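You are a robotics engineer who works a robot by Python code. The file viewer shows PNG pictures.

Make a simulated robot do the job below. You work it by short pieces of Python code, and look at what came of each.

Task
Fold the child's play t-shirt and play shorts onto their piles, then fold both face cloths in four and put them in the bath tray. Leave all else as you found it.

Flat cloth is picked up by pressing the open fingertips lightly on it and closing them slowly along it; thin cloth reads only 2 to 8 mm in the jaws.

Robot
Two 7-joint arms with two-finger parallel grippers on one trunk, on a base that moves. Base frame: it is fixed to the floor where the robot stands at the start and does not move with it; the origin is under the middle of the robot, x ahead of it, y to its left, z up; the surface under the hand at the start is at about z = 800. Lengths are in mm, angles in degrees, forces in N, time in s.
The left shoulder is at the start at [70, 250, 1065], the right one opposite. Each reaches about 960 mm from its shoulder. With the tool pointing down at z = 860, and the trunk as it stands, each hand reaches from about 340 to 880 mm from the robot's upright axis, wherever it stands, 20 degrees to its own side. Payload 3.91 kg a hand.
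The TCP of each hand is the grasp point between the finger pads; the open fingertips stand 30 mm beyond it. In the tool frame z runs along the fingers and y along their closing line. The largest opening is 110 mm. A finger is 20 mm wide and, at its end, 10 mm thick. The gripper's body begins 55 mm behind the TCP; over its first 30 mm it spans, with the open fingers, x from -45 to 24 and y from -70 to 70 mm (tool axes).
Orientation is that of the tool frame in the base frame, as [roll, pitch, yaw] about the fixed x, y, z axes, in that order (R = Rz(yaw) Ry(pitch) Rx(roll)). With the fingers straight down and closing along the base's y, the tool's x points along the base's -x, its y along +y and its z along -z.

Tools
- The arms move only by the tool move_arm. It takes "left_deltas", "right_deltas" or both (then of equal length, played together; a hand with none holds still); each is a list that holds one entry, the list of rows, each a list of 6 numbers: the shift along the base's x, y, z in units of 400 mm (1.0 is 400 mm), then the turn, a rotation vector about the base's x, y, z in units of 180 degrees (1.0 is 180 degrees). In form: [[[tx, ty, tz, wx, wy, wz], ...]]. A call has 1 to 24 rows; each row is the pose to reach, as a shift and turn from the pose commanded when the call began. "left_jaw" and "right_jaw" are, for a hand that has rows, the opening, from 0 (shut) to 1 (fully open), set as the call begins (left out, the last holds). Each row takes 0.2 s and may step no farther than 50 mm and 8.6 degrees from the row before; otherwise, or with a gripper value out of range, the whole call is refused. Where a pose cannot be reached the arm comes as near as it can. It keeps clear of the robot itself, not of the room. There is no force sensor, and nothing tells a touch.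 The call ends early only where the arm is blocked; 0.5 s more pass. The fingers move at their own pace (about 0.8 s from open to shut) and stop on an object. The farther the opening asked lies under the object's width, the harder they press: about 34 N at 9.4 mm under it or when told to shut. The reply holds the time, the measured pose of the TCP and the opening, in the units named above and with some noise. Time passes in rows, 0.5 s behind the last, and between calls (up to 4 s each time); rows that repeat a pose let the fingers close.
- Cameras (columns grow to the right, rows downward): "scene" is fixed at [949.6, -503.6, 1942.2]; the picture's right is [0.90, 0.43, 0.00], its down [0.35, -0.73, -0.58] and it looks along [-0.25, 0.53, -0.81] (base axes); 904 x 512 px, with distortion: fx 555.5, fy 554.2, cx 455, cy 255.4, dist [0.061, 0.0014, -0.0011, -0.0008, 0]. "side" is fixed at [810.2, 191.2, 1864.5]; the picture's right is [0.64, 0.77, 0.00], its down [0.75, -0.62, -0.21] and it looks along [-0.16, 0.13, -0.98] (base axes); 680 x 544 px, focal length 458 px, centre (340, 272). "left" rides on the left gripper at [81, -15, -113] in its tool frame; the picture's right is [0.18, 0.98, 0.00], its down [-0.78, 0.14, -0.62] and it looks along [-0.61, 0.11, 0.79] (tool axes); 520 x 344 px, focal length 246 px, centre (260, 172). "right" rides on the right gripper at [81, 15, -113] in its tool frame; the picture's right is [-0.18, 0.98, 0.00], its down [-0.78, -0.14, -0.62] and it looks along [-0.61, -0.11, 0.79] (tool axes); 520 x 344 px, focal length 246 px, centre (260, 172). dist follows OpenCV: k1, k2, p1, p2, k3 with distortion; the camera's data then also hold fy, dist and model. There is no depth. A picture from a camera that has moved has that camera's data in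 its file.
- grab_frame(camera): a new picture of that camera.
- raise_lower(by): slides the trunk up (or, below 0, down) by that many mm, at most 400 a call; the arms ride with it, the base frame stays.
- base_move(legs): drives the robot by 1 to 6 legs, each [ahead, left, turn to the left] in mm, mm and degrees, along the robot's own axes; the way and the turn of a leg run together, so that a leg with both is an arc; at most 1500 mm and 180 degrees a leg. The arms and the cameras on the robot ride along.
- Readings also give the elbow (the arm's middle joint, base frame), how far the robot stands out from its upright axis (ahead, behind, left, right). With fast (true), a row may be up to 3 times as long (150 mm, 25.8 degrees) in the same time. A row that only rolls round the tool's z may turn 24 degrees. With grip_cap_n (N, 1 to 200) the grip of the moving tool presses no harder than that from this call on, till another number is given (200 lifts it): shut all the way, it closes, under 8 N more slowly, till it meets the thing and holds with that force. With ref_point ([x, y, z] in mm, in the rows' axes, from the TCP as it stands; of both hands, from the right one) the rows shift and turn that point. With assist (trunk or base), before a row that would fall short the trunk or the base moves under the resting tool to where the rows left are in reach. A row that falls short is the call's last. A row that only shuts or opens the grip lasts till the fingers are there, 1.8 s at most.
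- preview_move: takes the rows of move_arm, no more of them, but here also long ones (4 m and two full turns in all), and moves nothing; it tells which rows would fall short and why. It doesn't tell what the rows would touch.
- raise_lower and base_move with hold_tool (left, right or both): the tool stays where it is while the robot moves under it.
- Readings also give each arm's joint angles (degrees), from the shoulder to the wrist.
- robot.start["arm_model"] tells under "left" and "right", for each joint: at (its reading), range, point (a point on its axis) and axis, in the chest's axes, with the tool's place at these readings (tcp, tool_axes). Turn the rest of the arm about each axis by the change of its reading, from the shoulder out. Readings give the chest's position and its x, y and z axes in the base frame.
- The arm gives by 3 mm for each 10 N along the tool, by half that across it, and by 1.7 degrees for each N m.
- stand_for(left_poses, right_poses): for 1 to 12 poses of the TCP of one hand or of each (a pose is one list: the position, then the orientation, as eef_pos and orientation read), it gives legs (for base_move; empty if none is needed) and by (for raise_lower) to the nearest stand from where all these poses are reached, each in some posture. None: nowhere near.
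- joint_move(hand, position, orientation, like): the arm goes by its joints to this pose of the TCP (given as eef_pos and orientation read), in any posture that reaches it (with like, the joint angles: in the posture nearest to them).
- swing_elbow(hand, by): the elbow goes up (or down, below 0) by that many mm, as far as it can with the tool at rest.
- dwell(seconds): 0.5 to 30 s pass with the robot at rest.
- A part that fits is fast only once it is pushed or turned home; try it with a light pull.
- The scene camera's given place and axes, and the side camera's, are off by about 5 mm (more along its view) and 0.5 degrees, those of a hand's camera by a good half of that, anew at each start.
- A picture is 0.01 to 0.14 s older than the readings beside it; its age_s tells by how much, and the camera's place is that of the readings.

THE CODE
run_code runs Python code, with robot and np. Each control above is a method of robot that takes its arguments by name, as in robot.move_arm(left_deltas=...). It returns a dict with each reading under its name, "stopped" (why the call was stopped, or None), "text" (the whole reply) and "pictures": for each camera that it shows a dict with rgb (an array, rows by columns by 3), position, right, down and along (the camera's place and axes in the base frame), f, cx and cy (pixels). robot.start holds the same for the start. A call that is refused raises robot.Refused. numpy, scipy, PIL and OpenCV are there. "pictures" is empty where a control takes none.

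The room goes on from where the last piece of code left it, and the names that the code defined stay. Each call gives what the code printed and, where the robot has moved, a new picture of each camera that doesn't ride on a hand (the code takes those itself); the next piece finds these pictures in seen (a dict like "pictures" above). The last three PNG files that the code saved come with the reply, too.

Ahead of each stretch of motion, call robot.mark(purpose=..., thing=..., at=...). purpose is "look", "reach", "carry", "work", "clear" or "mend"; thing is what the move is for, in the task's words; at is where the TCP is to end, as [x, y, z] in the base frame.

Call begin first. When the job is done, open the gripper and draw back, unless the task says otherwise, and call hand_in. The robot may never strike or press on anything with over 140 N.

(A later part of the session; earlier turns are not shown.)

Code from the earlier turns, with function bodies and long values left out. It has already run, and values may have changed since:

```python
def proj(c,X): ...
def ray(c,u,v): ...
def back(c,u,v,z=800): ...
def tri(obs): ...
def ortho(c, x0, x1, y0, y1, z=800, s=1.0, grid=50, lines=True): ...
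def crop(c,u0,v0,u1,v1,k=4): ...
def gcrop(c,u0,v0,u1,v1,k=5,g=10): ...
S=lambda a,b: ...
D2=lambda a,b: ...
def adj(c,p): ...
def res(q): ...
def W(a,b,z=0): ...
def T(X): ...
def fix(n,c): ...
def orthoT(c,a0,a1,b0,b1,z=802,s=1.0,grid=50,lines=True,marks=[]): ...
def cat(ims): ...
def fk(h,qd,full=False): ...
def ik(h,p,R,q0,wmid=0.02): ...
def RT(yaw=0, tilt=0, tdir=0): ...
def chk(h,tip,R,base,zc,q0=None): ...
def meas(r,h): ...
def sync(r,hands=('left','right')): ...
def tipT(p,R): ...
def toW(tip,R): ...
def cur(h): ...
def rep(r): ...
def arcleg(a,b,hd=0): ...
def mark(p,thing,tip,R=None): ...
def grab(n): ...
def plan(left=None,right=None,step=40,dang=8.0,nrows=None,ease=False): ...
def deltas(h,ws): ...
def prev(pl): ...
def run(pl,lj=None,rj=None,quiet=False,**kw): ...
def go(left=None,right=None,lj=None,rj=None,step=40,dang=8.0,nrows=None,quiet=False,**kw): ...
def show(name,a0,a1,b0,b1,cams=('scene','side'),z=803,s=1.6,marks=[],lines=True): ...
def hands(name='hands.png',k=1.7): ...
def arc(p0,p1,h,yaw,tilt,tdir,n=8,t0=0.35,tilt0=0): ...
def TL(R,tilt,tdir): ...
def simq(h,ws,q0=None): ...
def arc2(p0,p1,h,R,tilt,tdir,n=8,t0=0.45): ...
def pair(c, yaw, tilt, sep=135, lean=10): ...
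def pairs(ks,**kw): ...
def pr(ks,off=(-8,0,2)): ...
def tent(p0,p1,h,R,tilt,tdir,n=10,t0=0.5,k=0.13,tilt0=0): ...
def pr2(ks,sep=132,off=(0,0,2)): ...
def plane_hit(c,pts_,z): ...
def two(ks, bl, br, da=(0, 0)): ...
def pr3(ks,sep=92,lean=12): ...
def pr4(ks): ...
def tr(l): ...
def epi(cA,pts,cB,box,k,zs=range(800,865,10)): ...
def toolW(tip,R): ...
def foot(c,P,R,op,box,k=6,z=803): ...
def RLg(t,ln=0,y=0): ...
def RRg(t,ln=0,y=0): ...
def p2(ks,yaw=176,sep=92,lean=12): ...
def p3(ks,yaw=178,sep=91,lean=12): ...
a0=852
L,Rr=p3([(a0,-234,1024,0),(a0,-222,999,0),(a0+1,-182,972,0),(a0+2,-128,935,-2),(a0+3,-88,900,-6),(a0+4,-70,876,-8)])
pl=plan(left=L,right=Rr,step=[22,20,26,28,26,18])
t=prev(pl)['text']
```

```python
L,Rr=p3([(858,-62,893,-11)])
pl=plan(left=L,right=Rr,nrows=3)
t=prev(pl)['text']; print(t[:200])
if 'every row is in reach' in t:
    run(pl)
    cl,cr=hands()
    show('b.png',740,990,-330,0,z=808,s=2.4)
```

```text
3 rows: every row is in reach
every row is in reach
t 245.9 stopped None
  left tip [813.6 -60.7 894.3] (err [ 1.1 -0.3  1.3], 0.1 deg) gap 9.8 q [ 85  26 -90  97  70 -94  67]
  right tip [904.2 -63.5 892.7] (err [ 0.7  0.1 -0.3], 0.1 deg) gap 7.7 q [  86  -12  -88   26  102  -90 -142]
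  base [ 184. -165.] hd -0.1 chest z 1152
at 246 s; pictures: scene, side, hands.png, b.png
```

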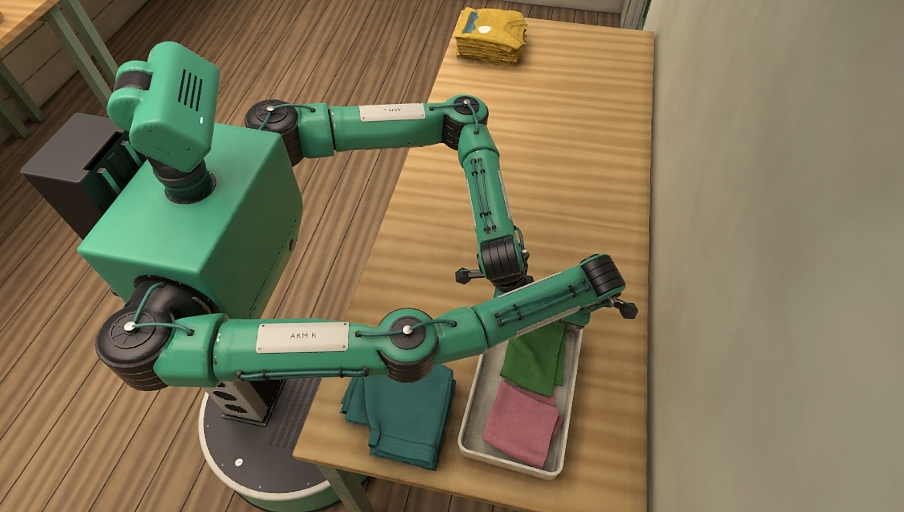

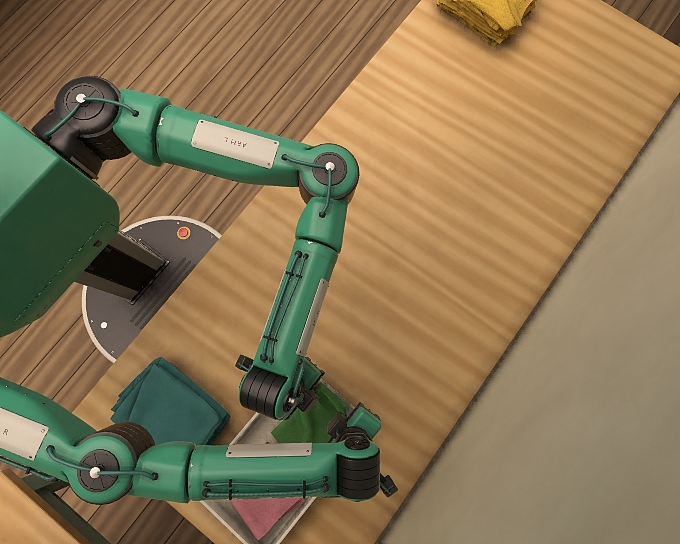

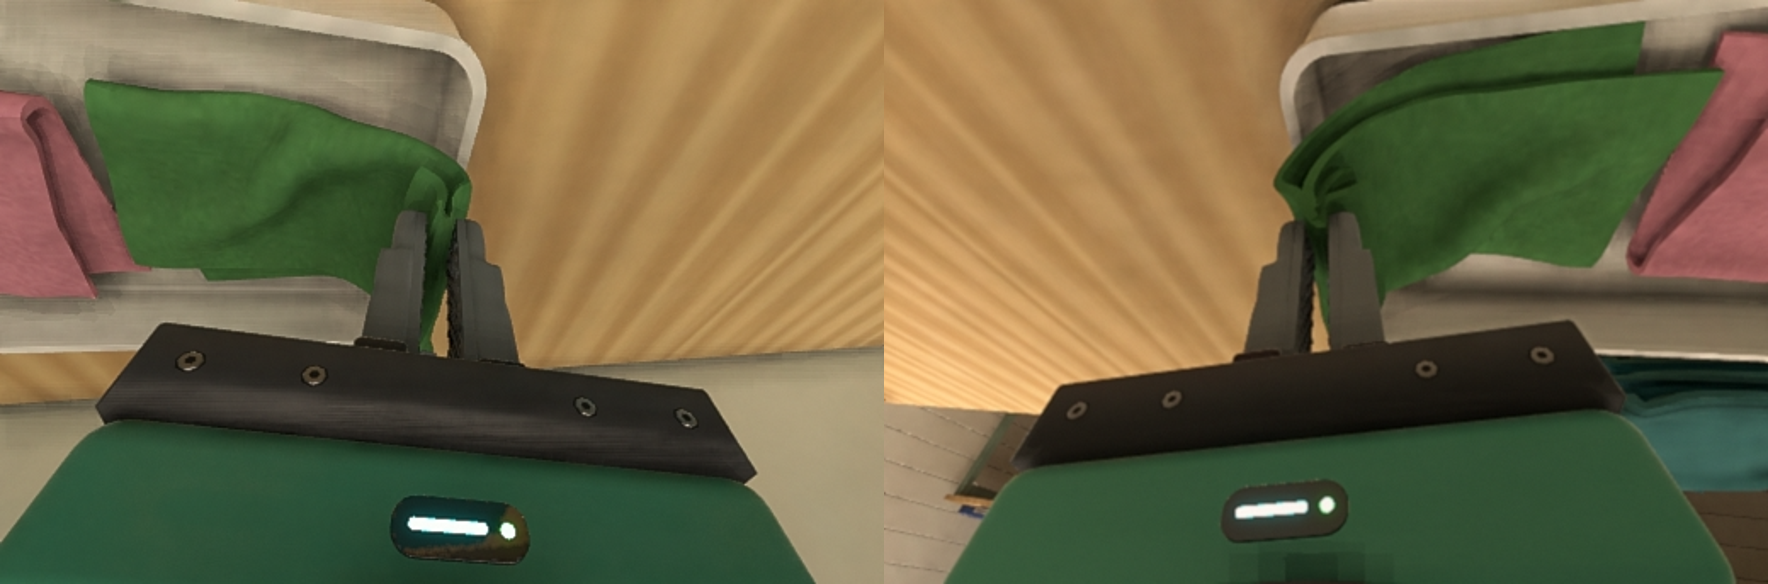

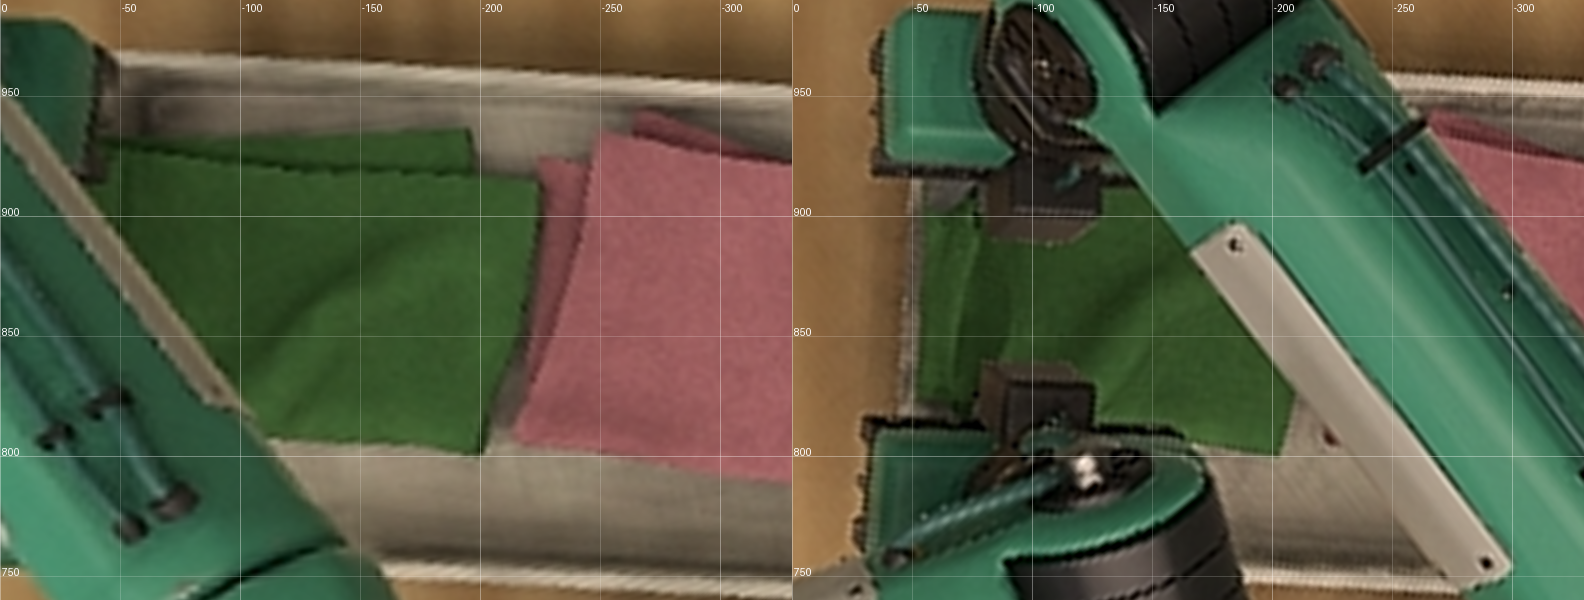

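```python
L,Rr=p3([(860,-78,873,-11),(862,-108,852,-11),(863,-138,838,-10),(864,-158,827,-9)],yaw=[177.5,177,176,176])
pl=plan(left=L,right=Rr,step=[18,20,18,13])
t=prev(pl)['text']; print(t[:200])
if 'every row is in reach' in t:
    mark('work','green face cloth',L[-1][0],L[-1][1])
    run(pl)
    cl,cr=hands()
    show('b.png',740,990,-330,0,z=810,s=2.4)
```

```text
7 rows: every row is in reach
every row is in reach
t 247.8 stopped None
  left tip [ 819.3 -156.1  828.5] (err [ 0.7 -1.2  1.5], 0.2 deg) gap 9.8 q [ 80  14 -92  86  66 -89  69]
  right tip [ 911.9 -161.2  826.5] (err [ 2.5 -0.  -0.5], 0.3 deg) gap 7.7 q [  82    2  -92   39  101  -86 -141]
  base [ 184. -165.] hd -0.1 chest z 1151
at 248 s; pictures: scene, side, hands.png, b.png
```

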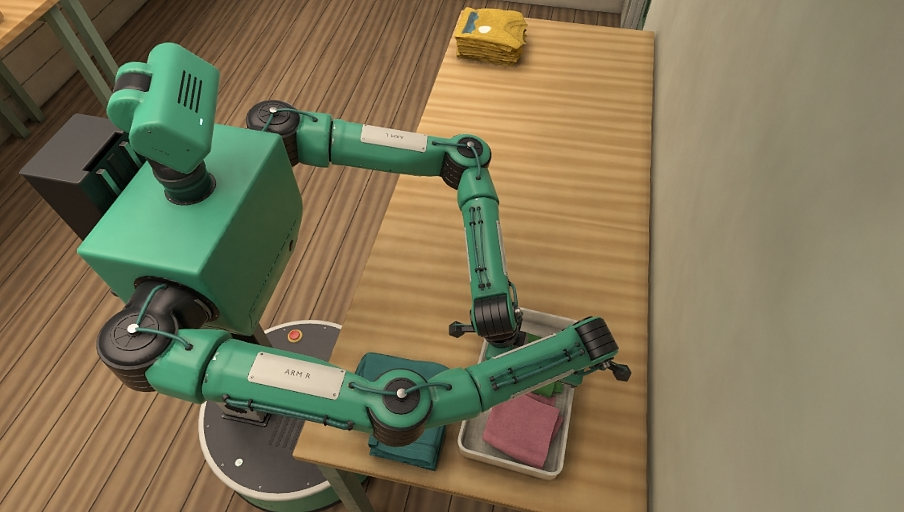

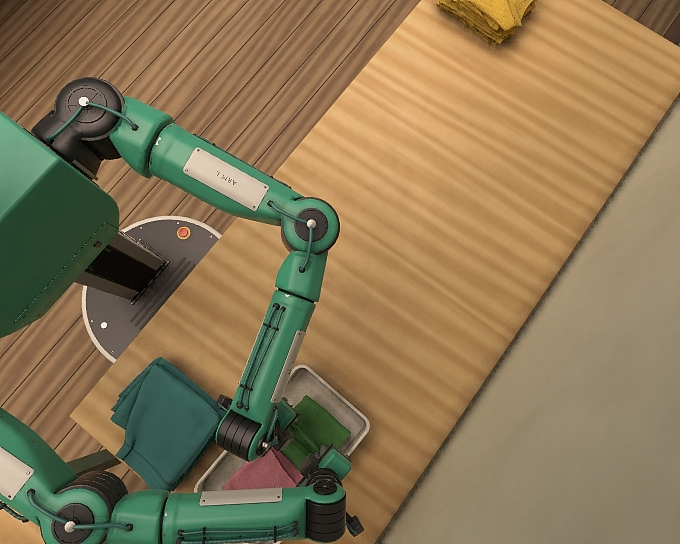

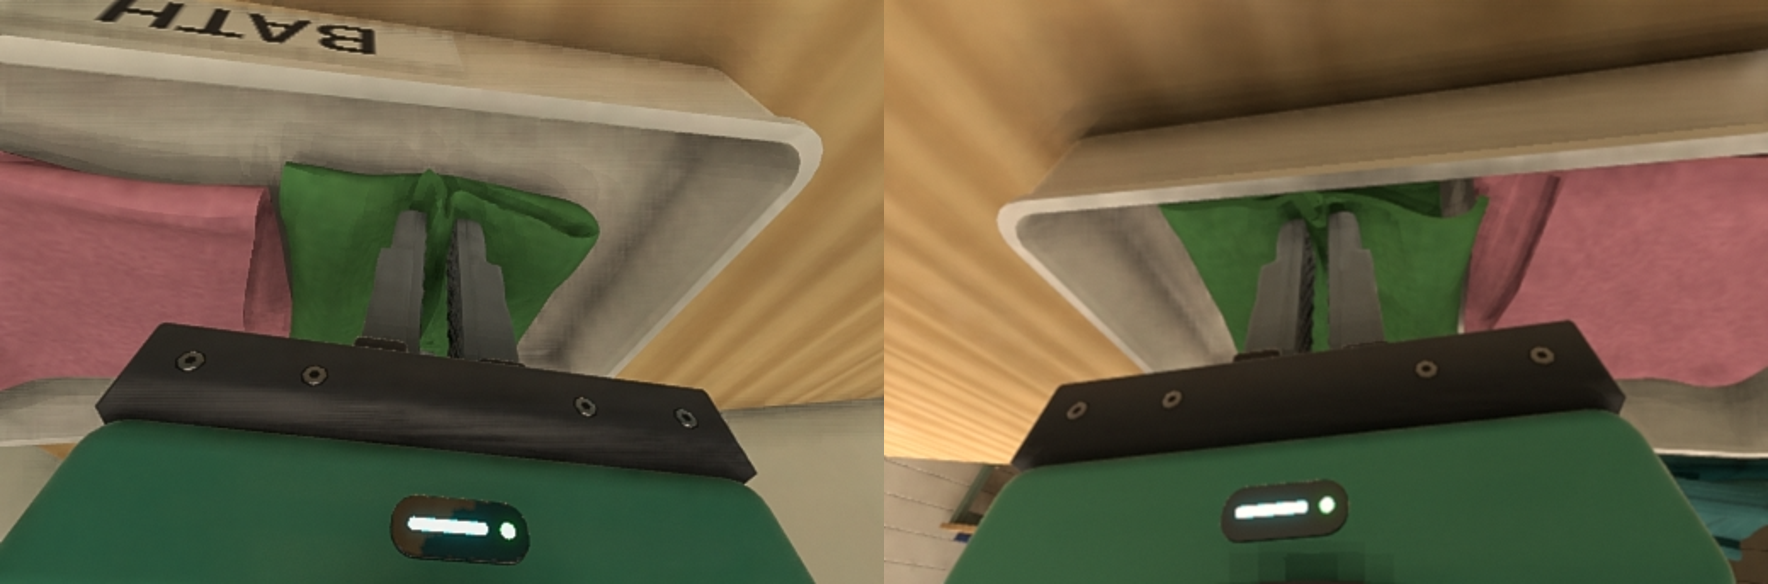

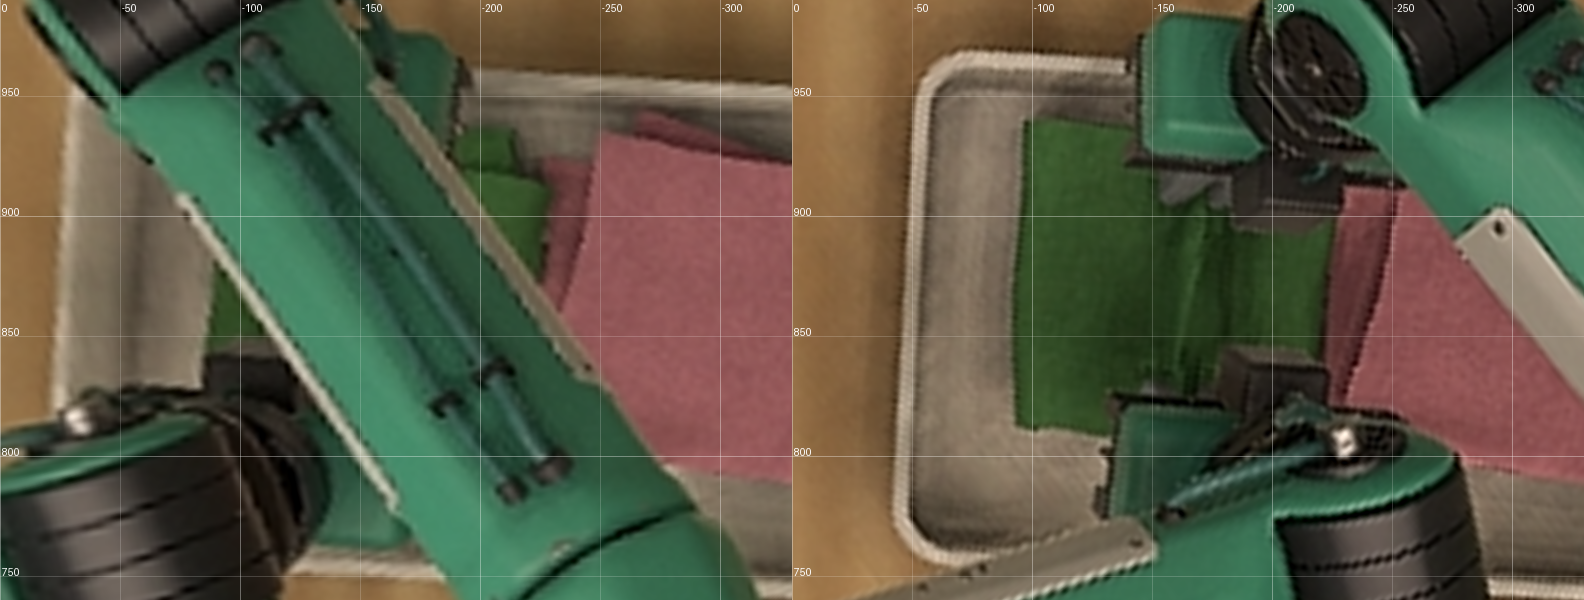

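```python
print('near corner',T(back(cl,168,96,810)),'fold',T(back(cl,351,135,818)))
print('L2 far',T(back(cr,355,117,815)))
cat([gcrop(cl,150,80,370,200,4),gcrop(cr,150,80,370,200,4)]).save('a.png')
```

```text
near corner [ 802.07831704 -210.98971159  810.        ] fold [827.31282206 -80.73712837 818.        ]
L2 far [ 911.1370503 -221.8612659  815.       ]
at 248 s; pictures: a.png
```

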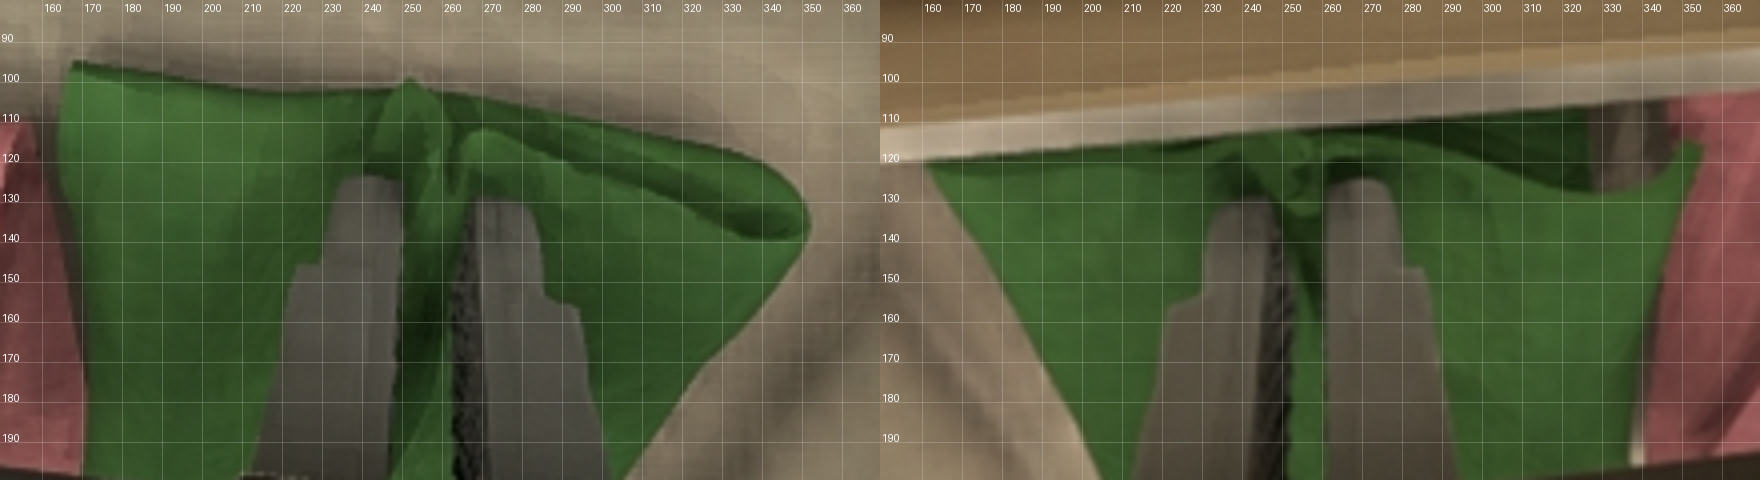

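```python
L,Rr=p3([(863,-163,825,-8)],yaw=176)
go(left=L,right=Rr,nrows=1,quiet=True)
mark('clear','green face cloth',(818,-190,900),L[-1][1])
L,Rr=p3([(862,-181,828,-8)],yaw=176)
go(left=L,right=Rr,nrows=2,lj=44,rj=44)
cl,cr=hands()
show('b.png',740,990,-330,0,z=814,s=2.4)
```

```text
t 249.4 stopped None
  left tip [ 817.8 -178.   829.7] (err [ 1.2 -0.1  1.7], 0.3 deg) gap 43.8 q [ 80  12 -92  85  66 -89  70]
  right tip [ 908.7 -186.   827.4] (err [ 1.3 -1.9 -0.6], 0.0 deg) gap 43.6 q [  83    5  -93   44  102  -85 -139]
  base [ 184. -165.] hd -0.1 chest z 1151
at 249 s; pictures: scene, side, hands.png, b.png
```

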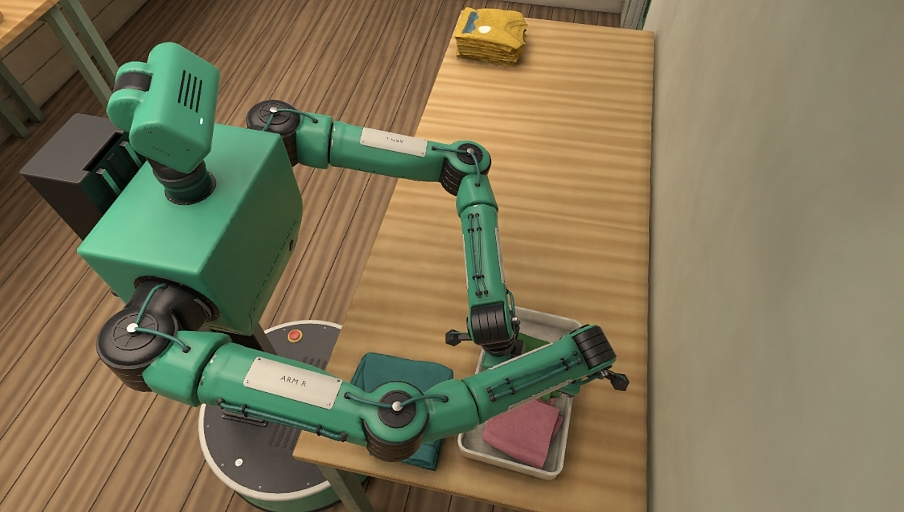

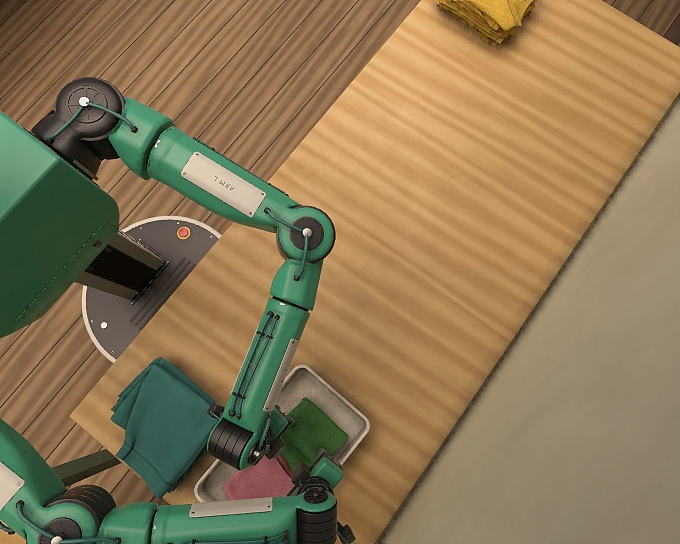

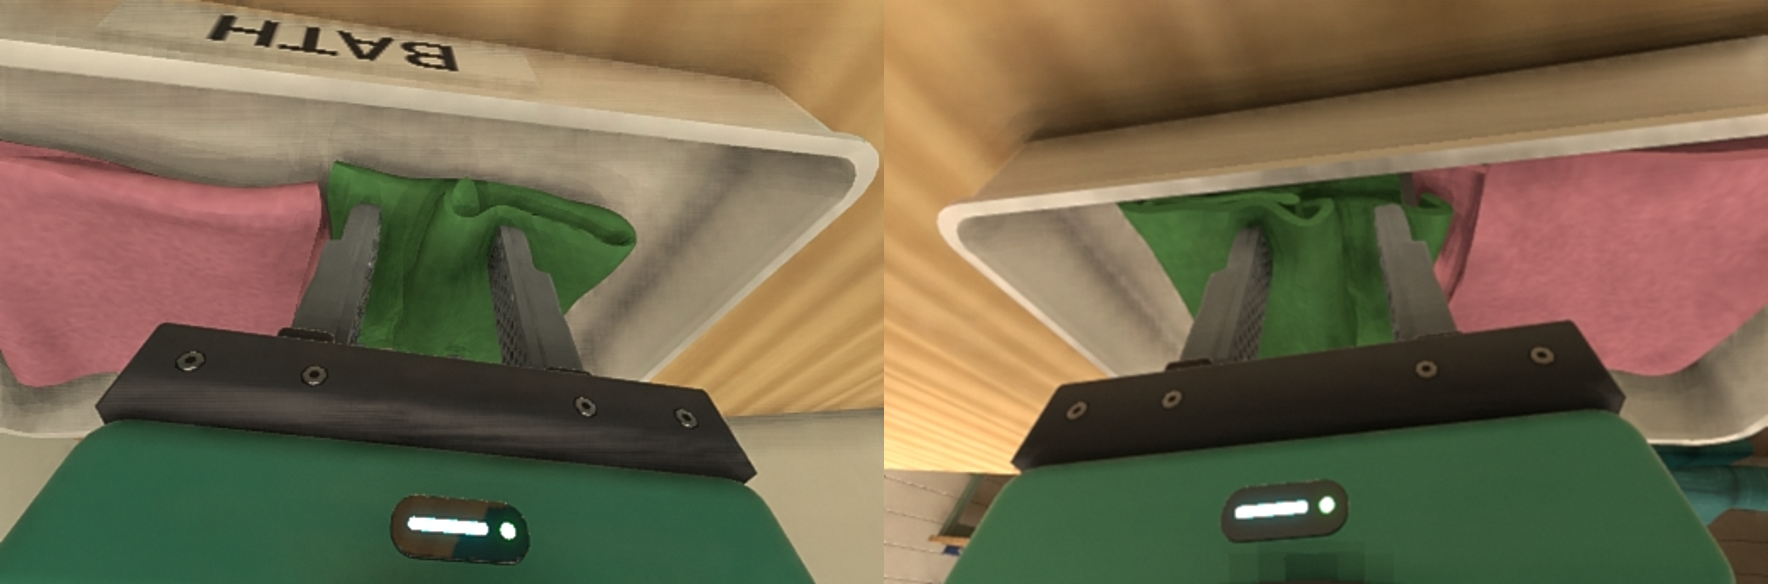

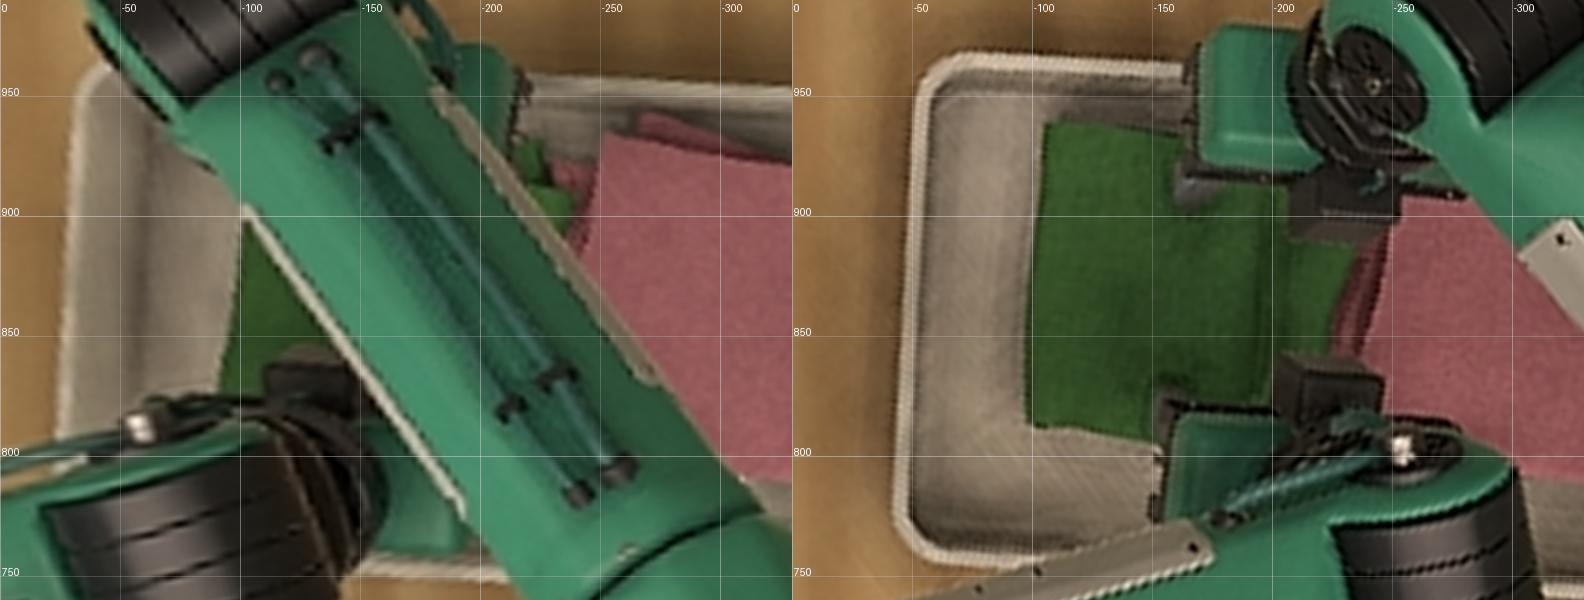

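```python
cat([gcrop(cl,180,85,380,215,4.8) if False else gcrop(cl,185,85,325,215,7),gcrop(cr,190,90,330,215,7)]).save('a.png')
cs=grab('side'); gcrop(cs,265,390,360,490,10).save('b.png')
```

```text
at 249 s; pictures: a.png, b.png
```

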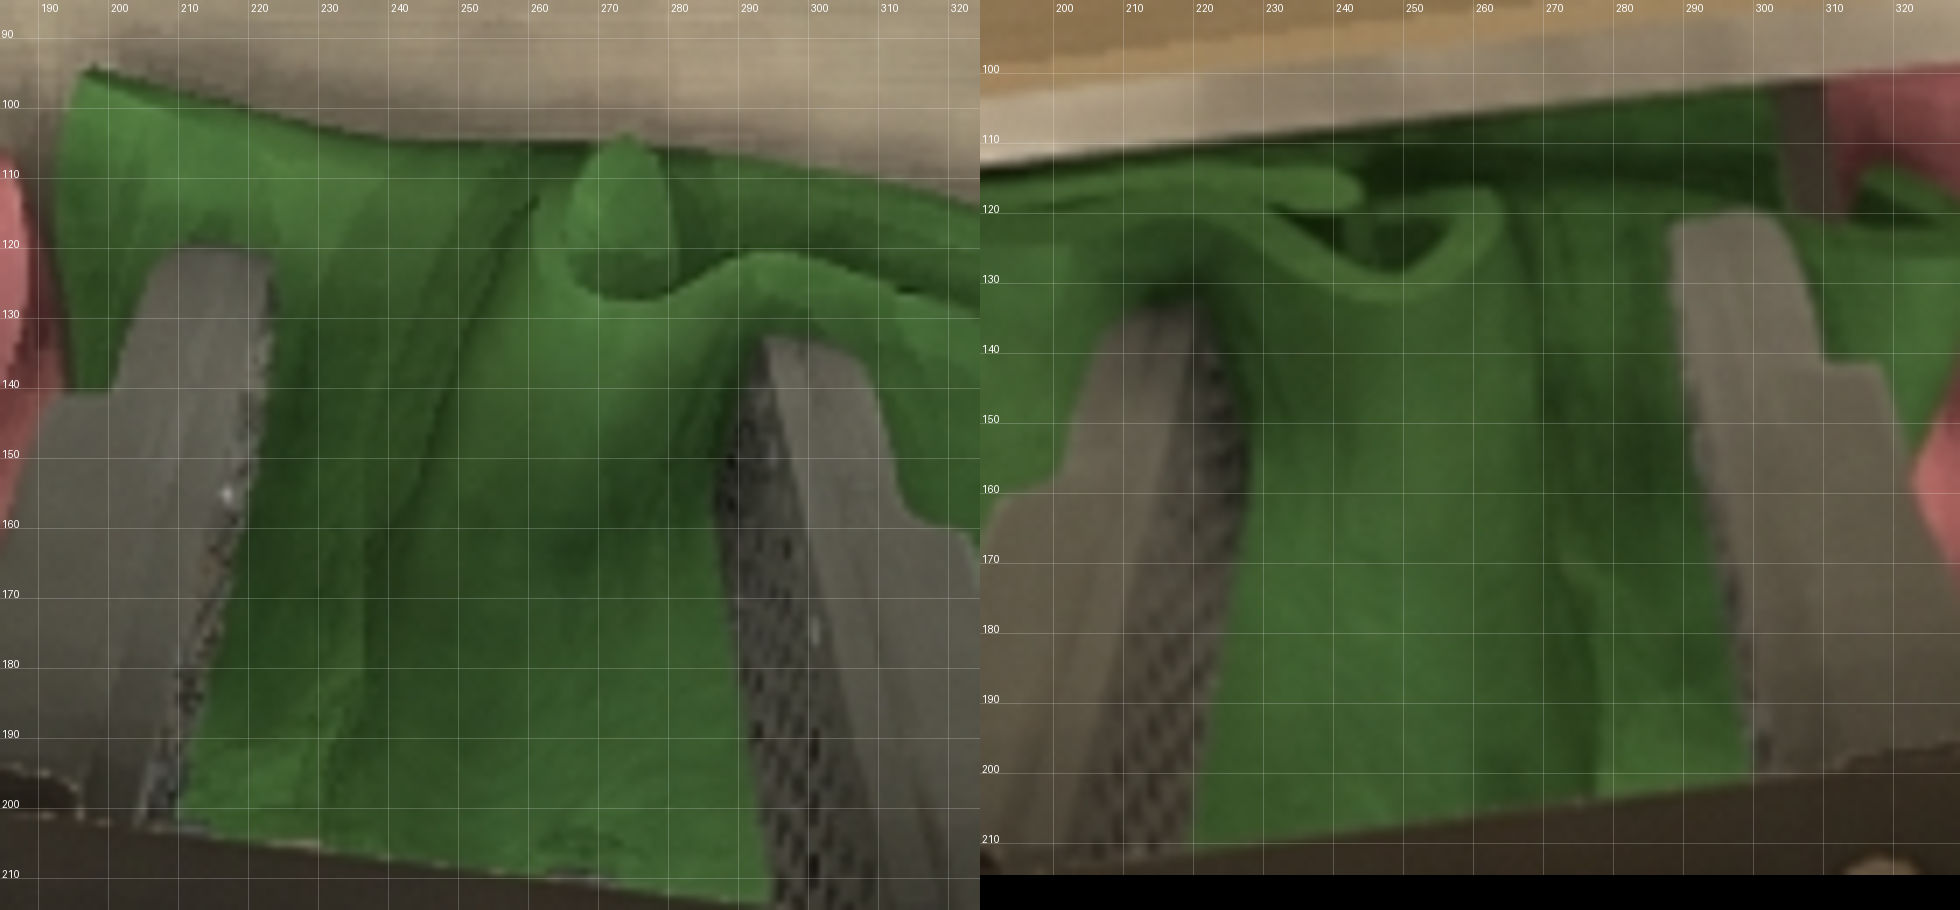

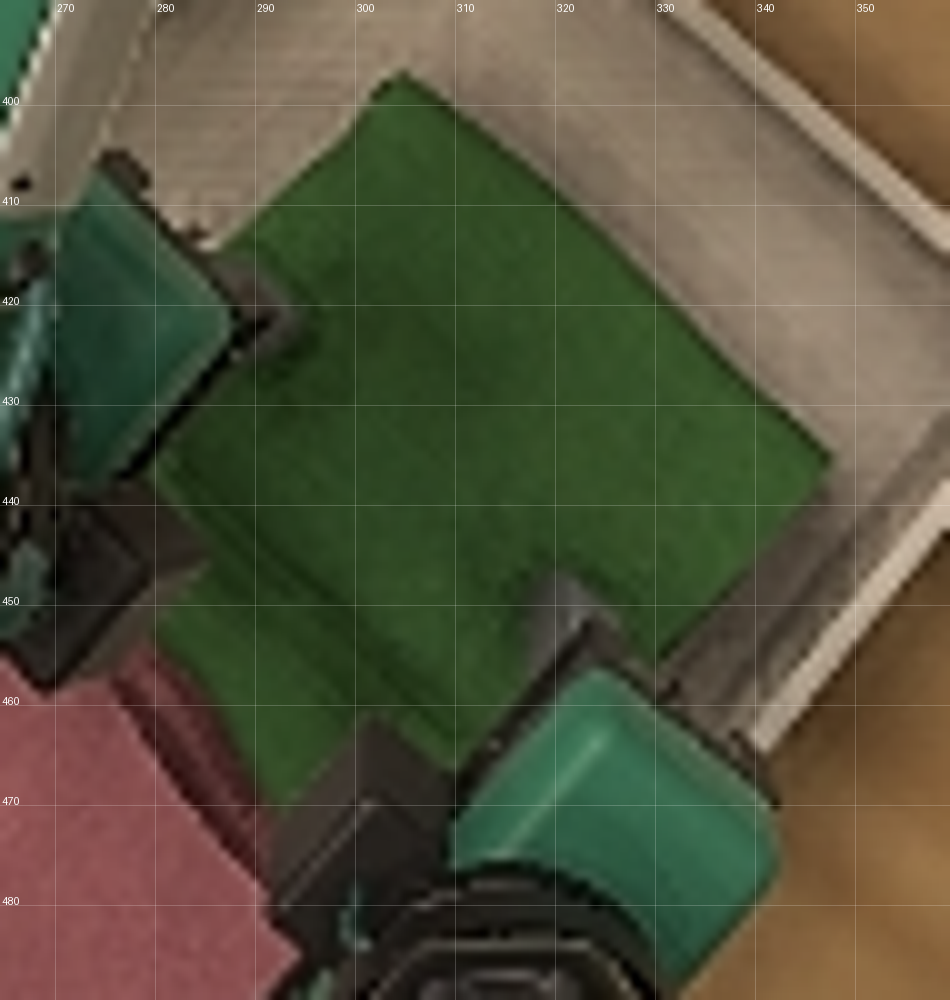

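```python
mark('mend','green face cloth',(817,-165,850),L[-1][1])
L,Rr=p3([(862,-177,823,-4),(863,-167,821,0)],yaw=176)
L=[(p+[0,0,1.5],R) for p,R in L]
pl=plan(left=L,right=Rr,nrows=11)
t=prev(pl)['text']; print(t[:100])
run(pl,lj=0,rj=0,grip_cap_n=7.7)
cl,cr=hands()
cat([gcrop(cl,185,85,325,215,7),gcrop(cr,190,90,330,215,7)]).save('a.png')
```

```text
11 rows: every row is in reach
every row is in reach
t 252.1 stopped None
  left tip [ 817.6 -161.7  824. ] (err [-0.1  2.1  1.5], 0.4 deg) gap 13.0 q [ 77  18 -88  89  66 -83  69]
  right tip [ 909.5 -171.8  822.6] (err [ 1.1 -1.7  1.6], 0.2 deg) gap 10.5 q [  83   -2  -96   35   98  -90 -139]
  base [ 184. -165.] hd -0.1 chest z 1151
at 252 s; pictures: scene, side, hands.png, a.png
```

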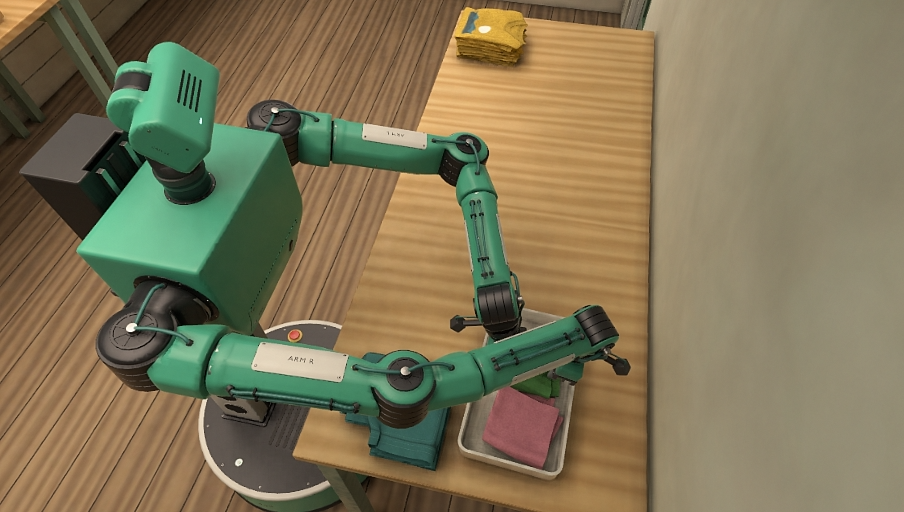

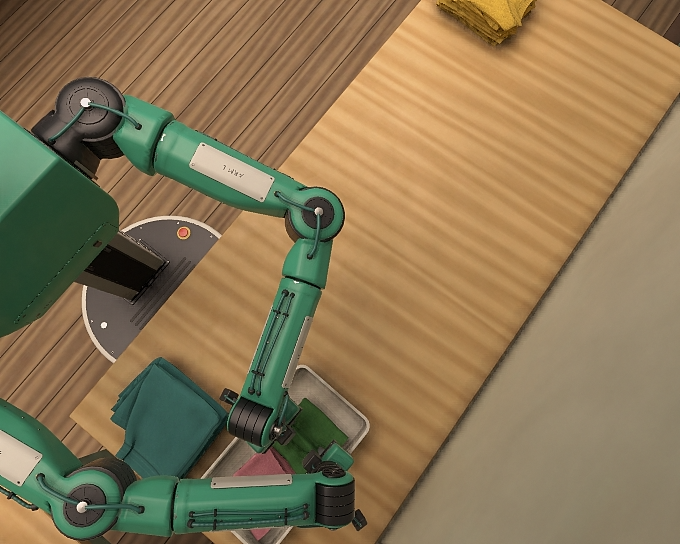

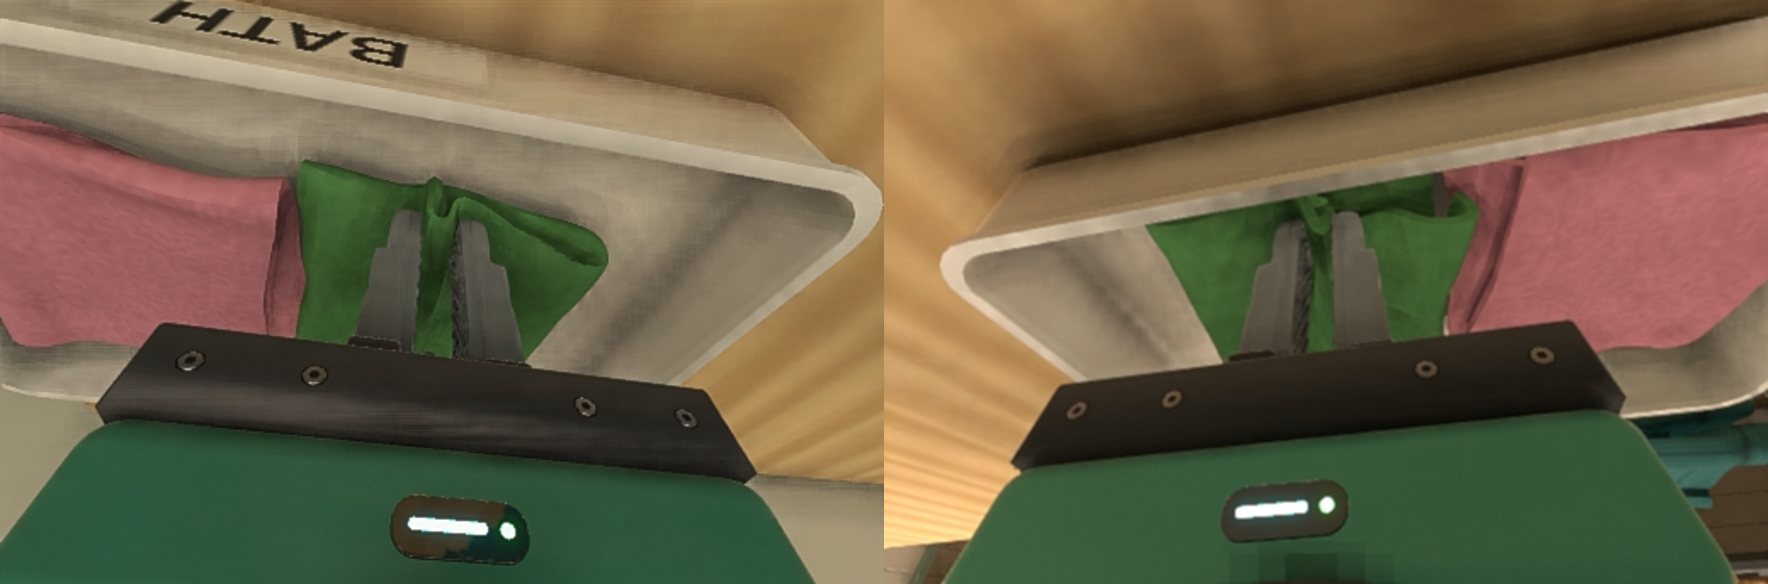

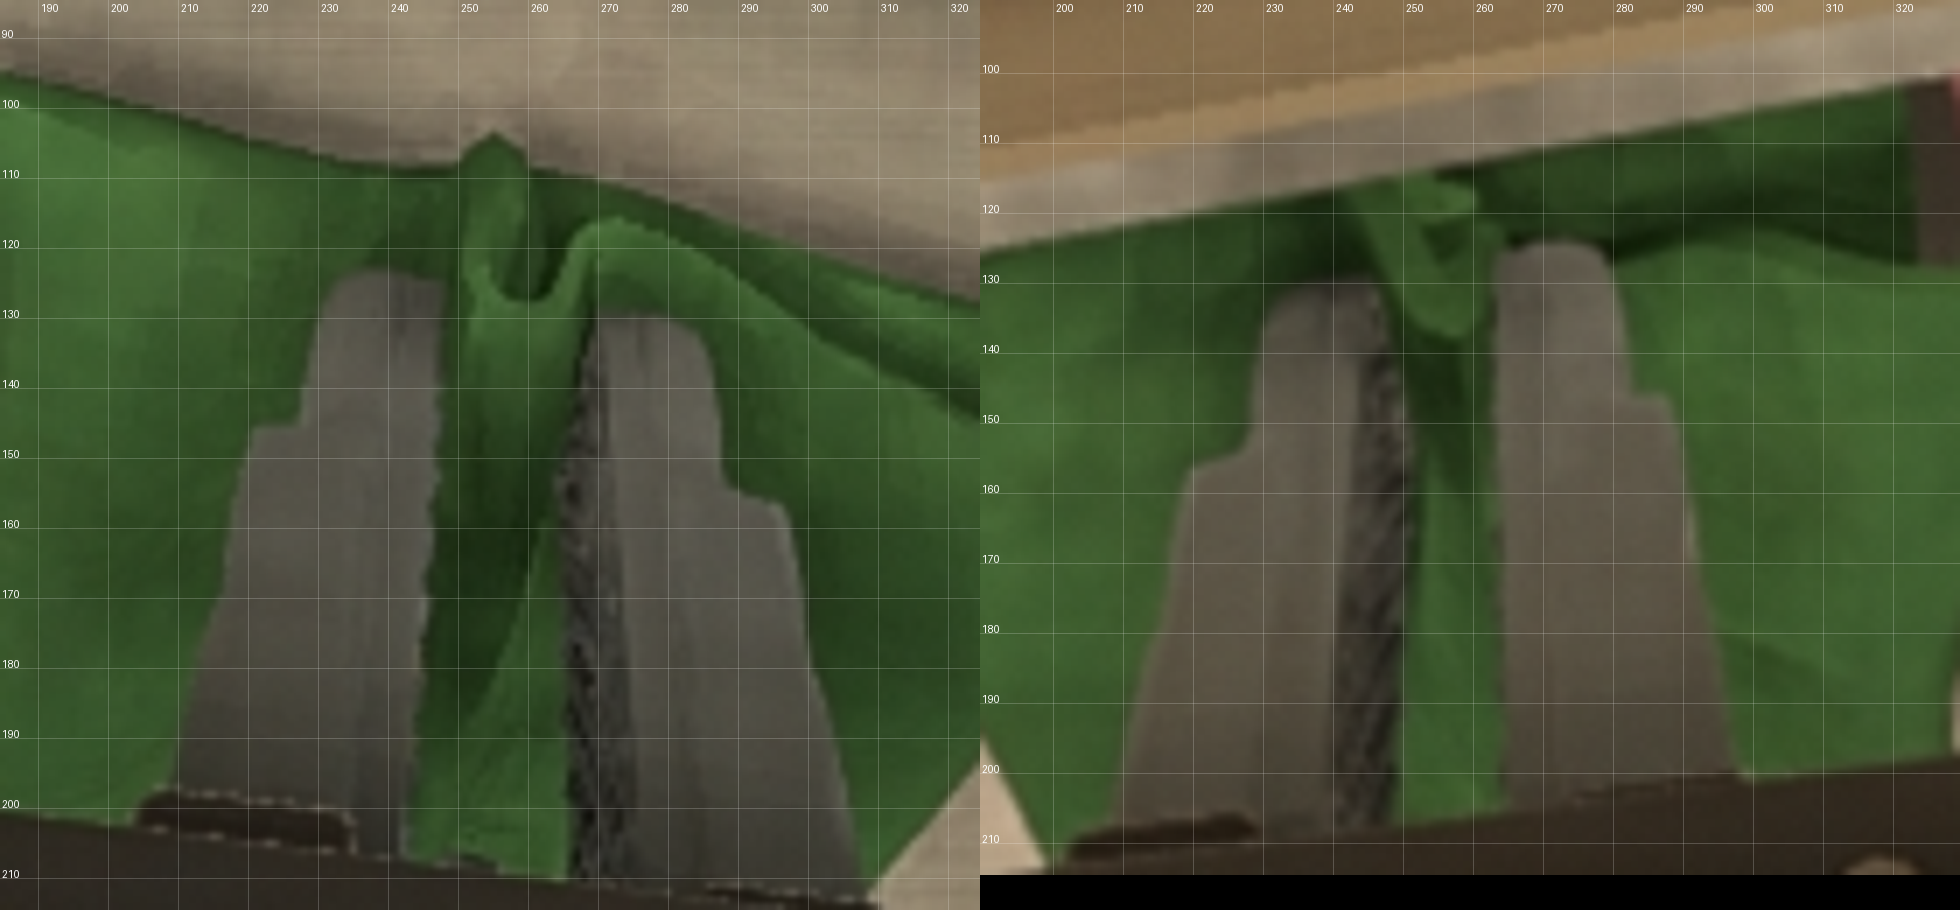

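```python
L,Rr=p3([(863,-163,836,3),(863,-160,853,10)],yaw=175.5)
pl=plan(left=L,right=Rr,step=[8,10])
t=prev(pl)['text']; print(t[:200])
if 'every row is in reach' in t:
    run(pl,lj=0,rj=0,grip_cap_n=20)
    cl,cr=hands()
    cat([gcrop(cl,185,70,325,200,7),gcrop(cr,190,70,330,200,7)]).save('a.png')
    show('b.png',740,990,-330,0,z=814,s=2.4)
```

```text
4 rows: every row is in reach
every row is in reach
t 254.1 stopped None
  left tip [ 818.7 -155.6  853.8] (err [1.1 0.8 0.8], 0.1 deg) gap 10.5 q [ 76  23 -84  93  71 -77  66]
  right tip [ 907.8 -162.8  853.3] (err [-0.6  0.8  0.3], 0.4 deg) gap 7.9 q [  86  -10  -99   26   95  -98 -139]
  base [ 184. -165.] hd -0.1 chest z 1151
at 254 s; pictures: scene, side, hands.png, a.png, b.png
```

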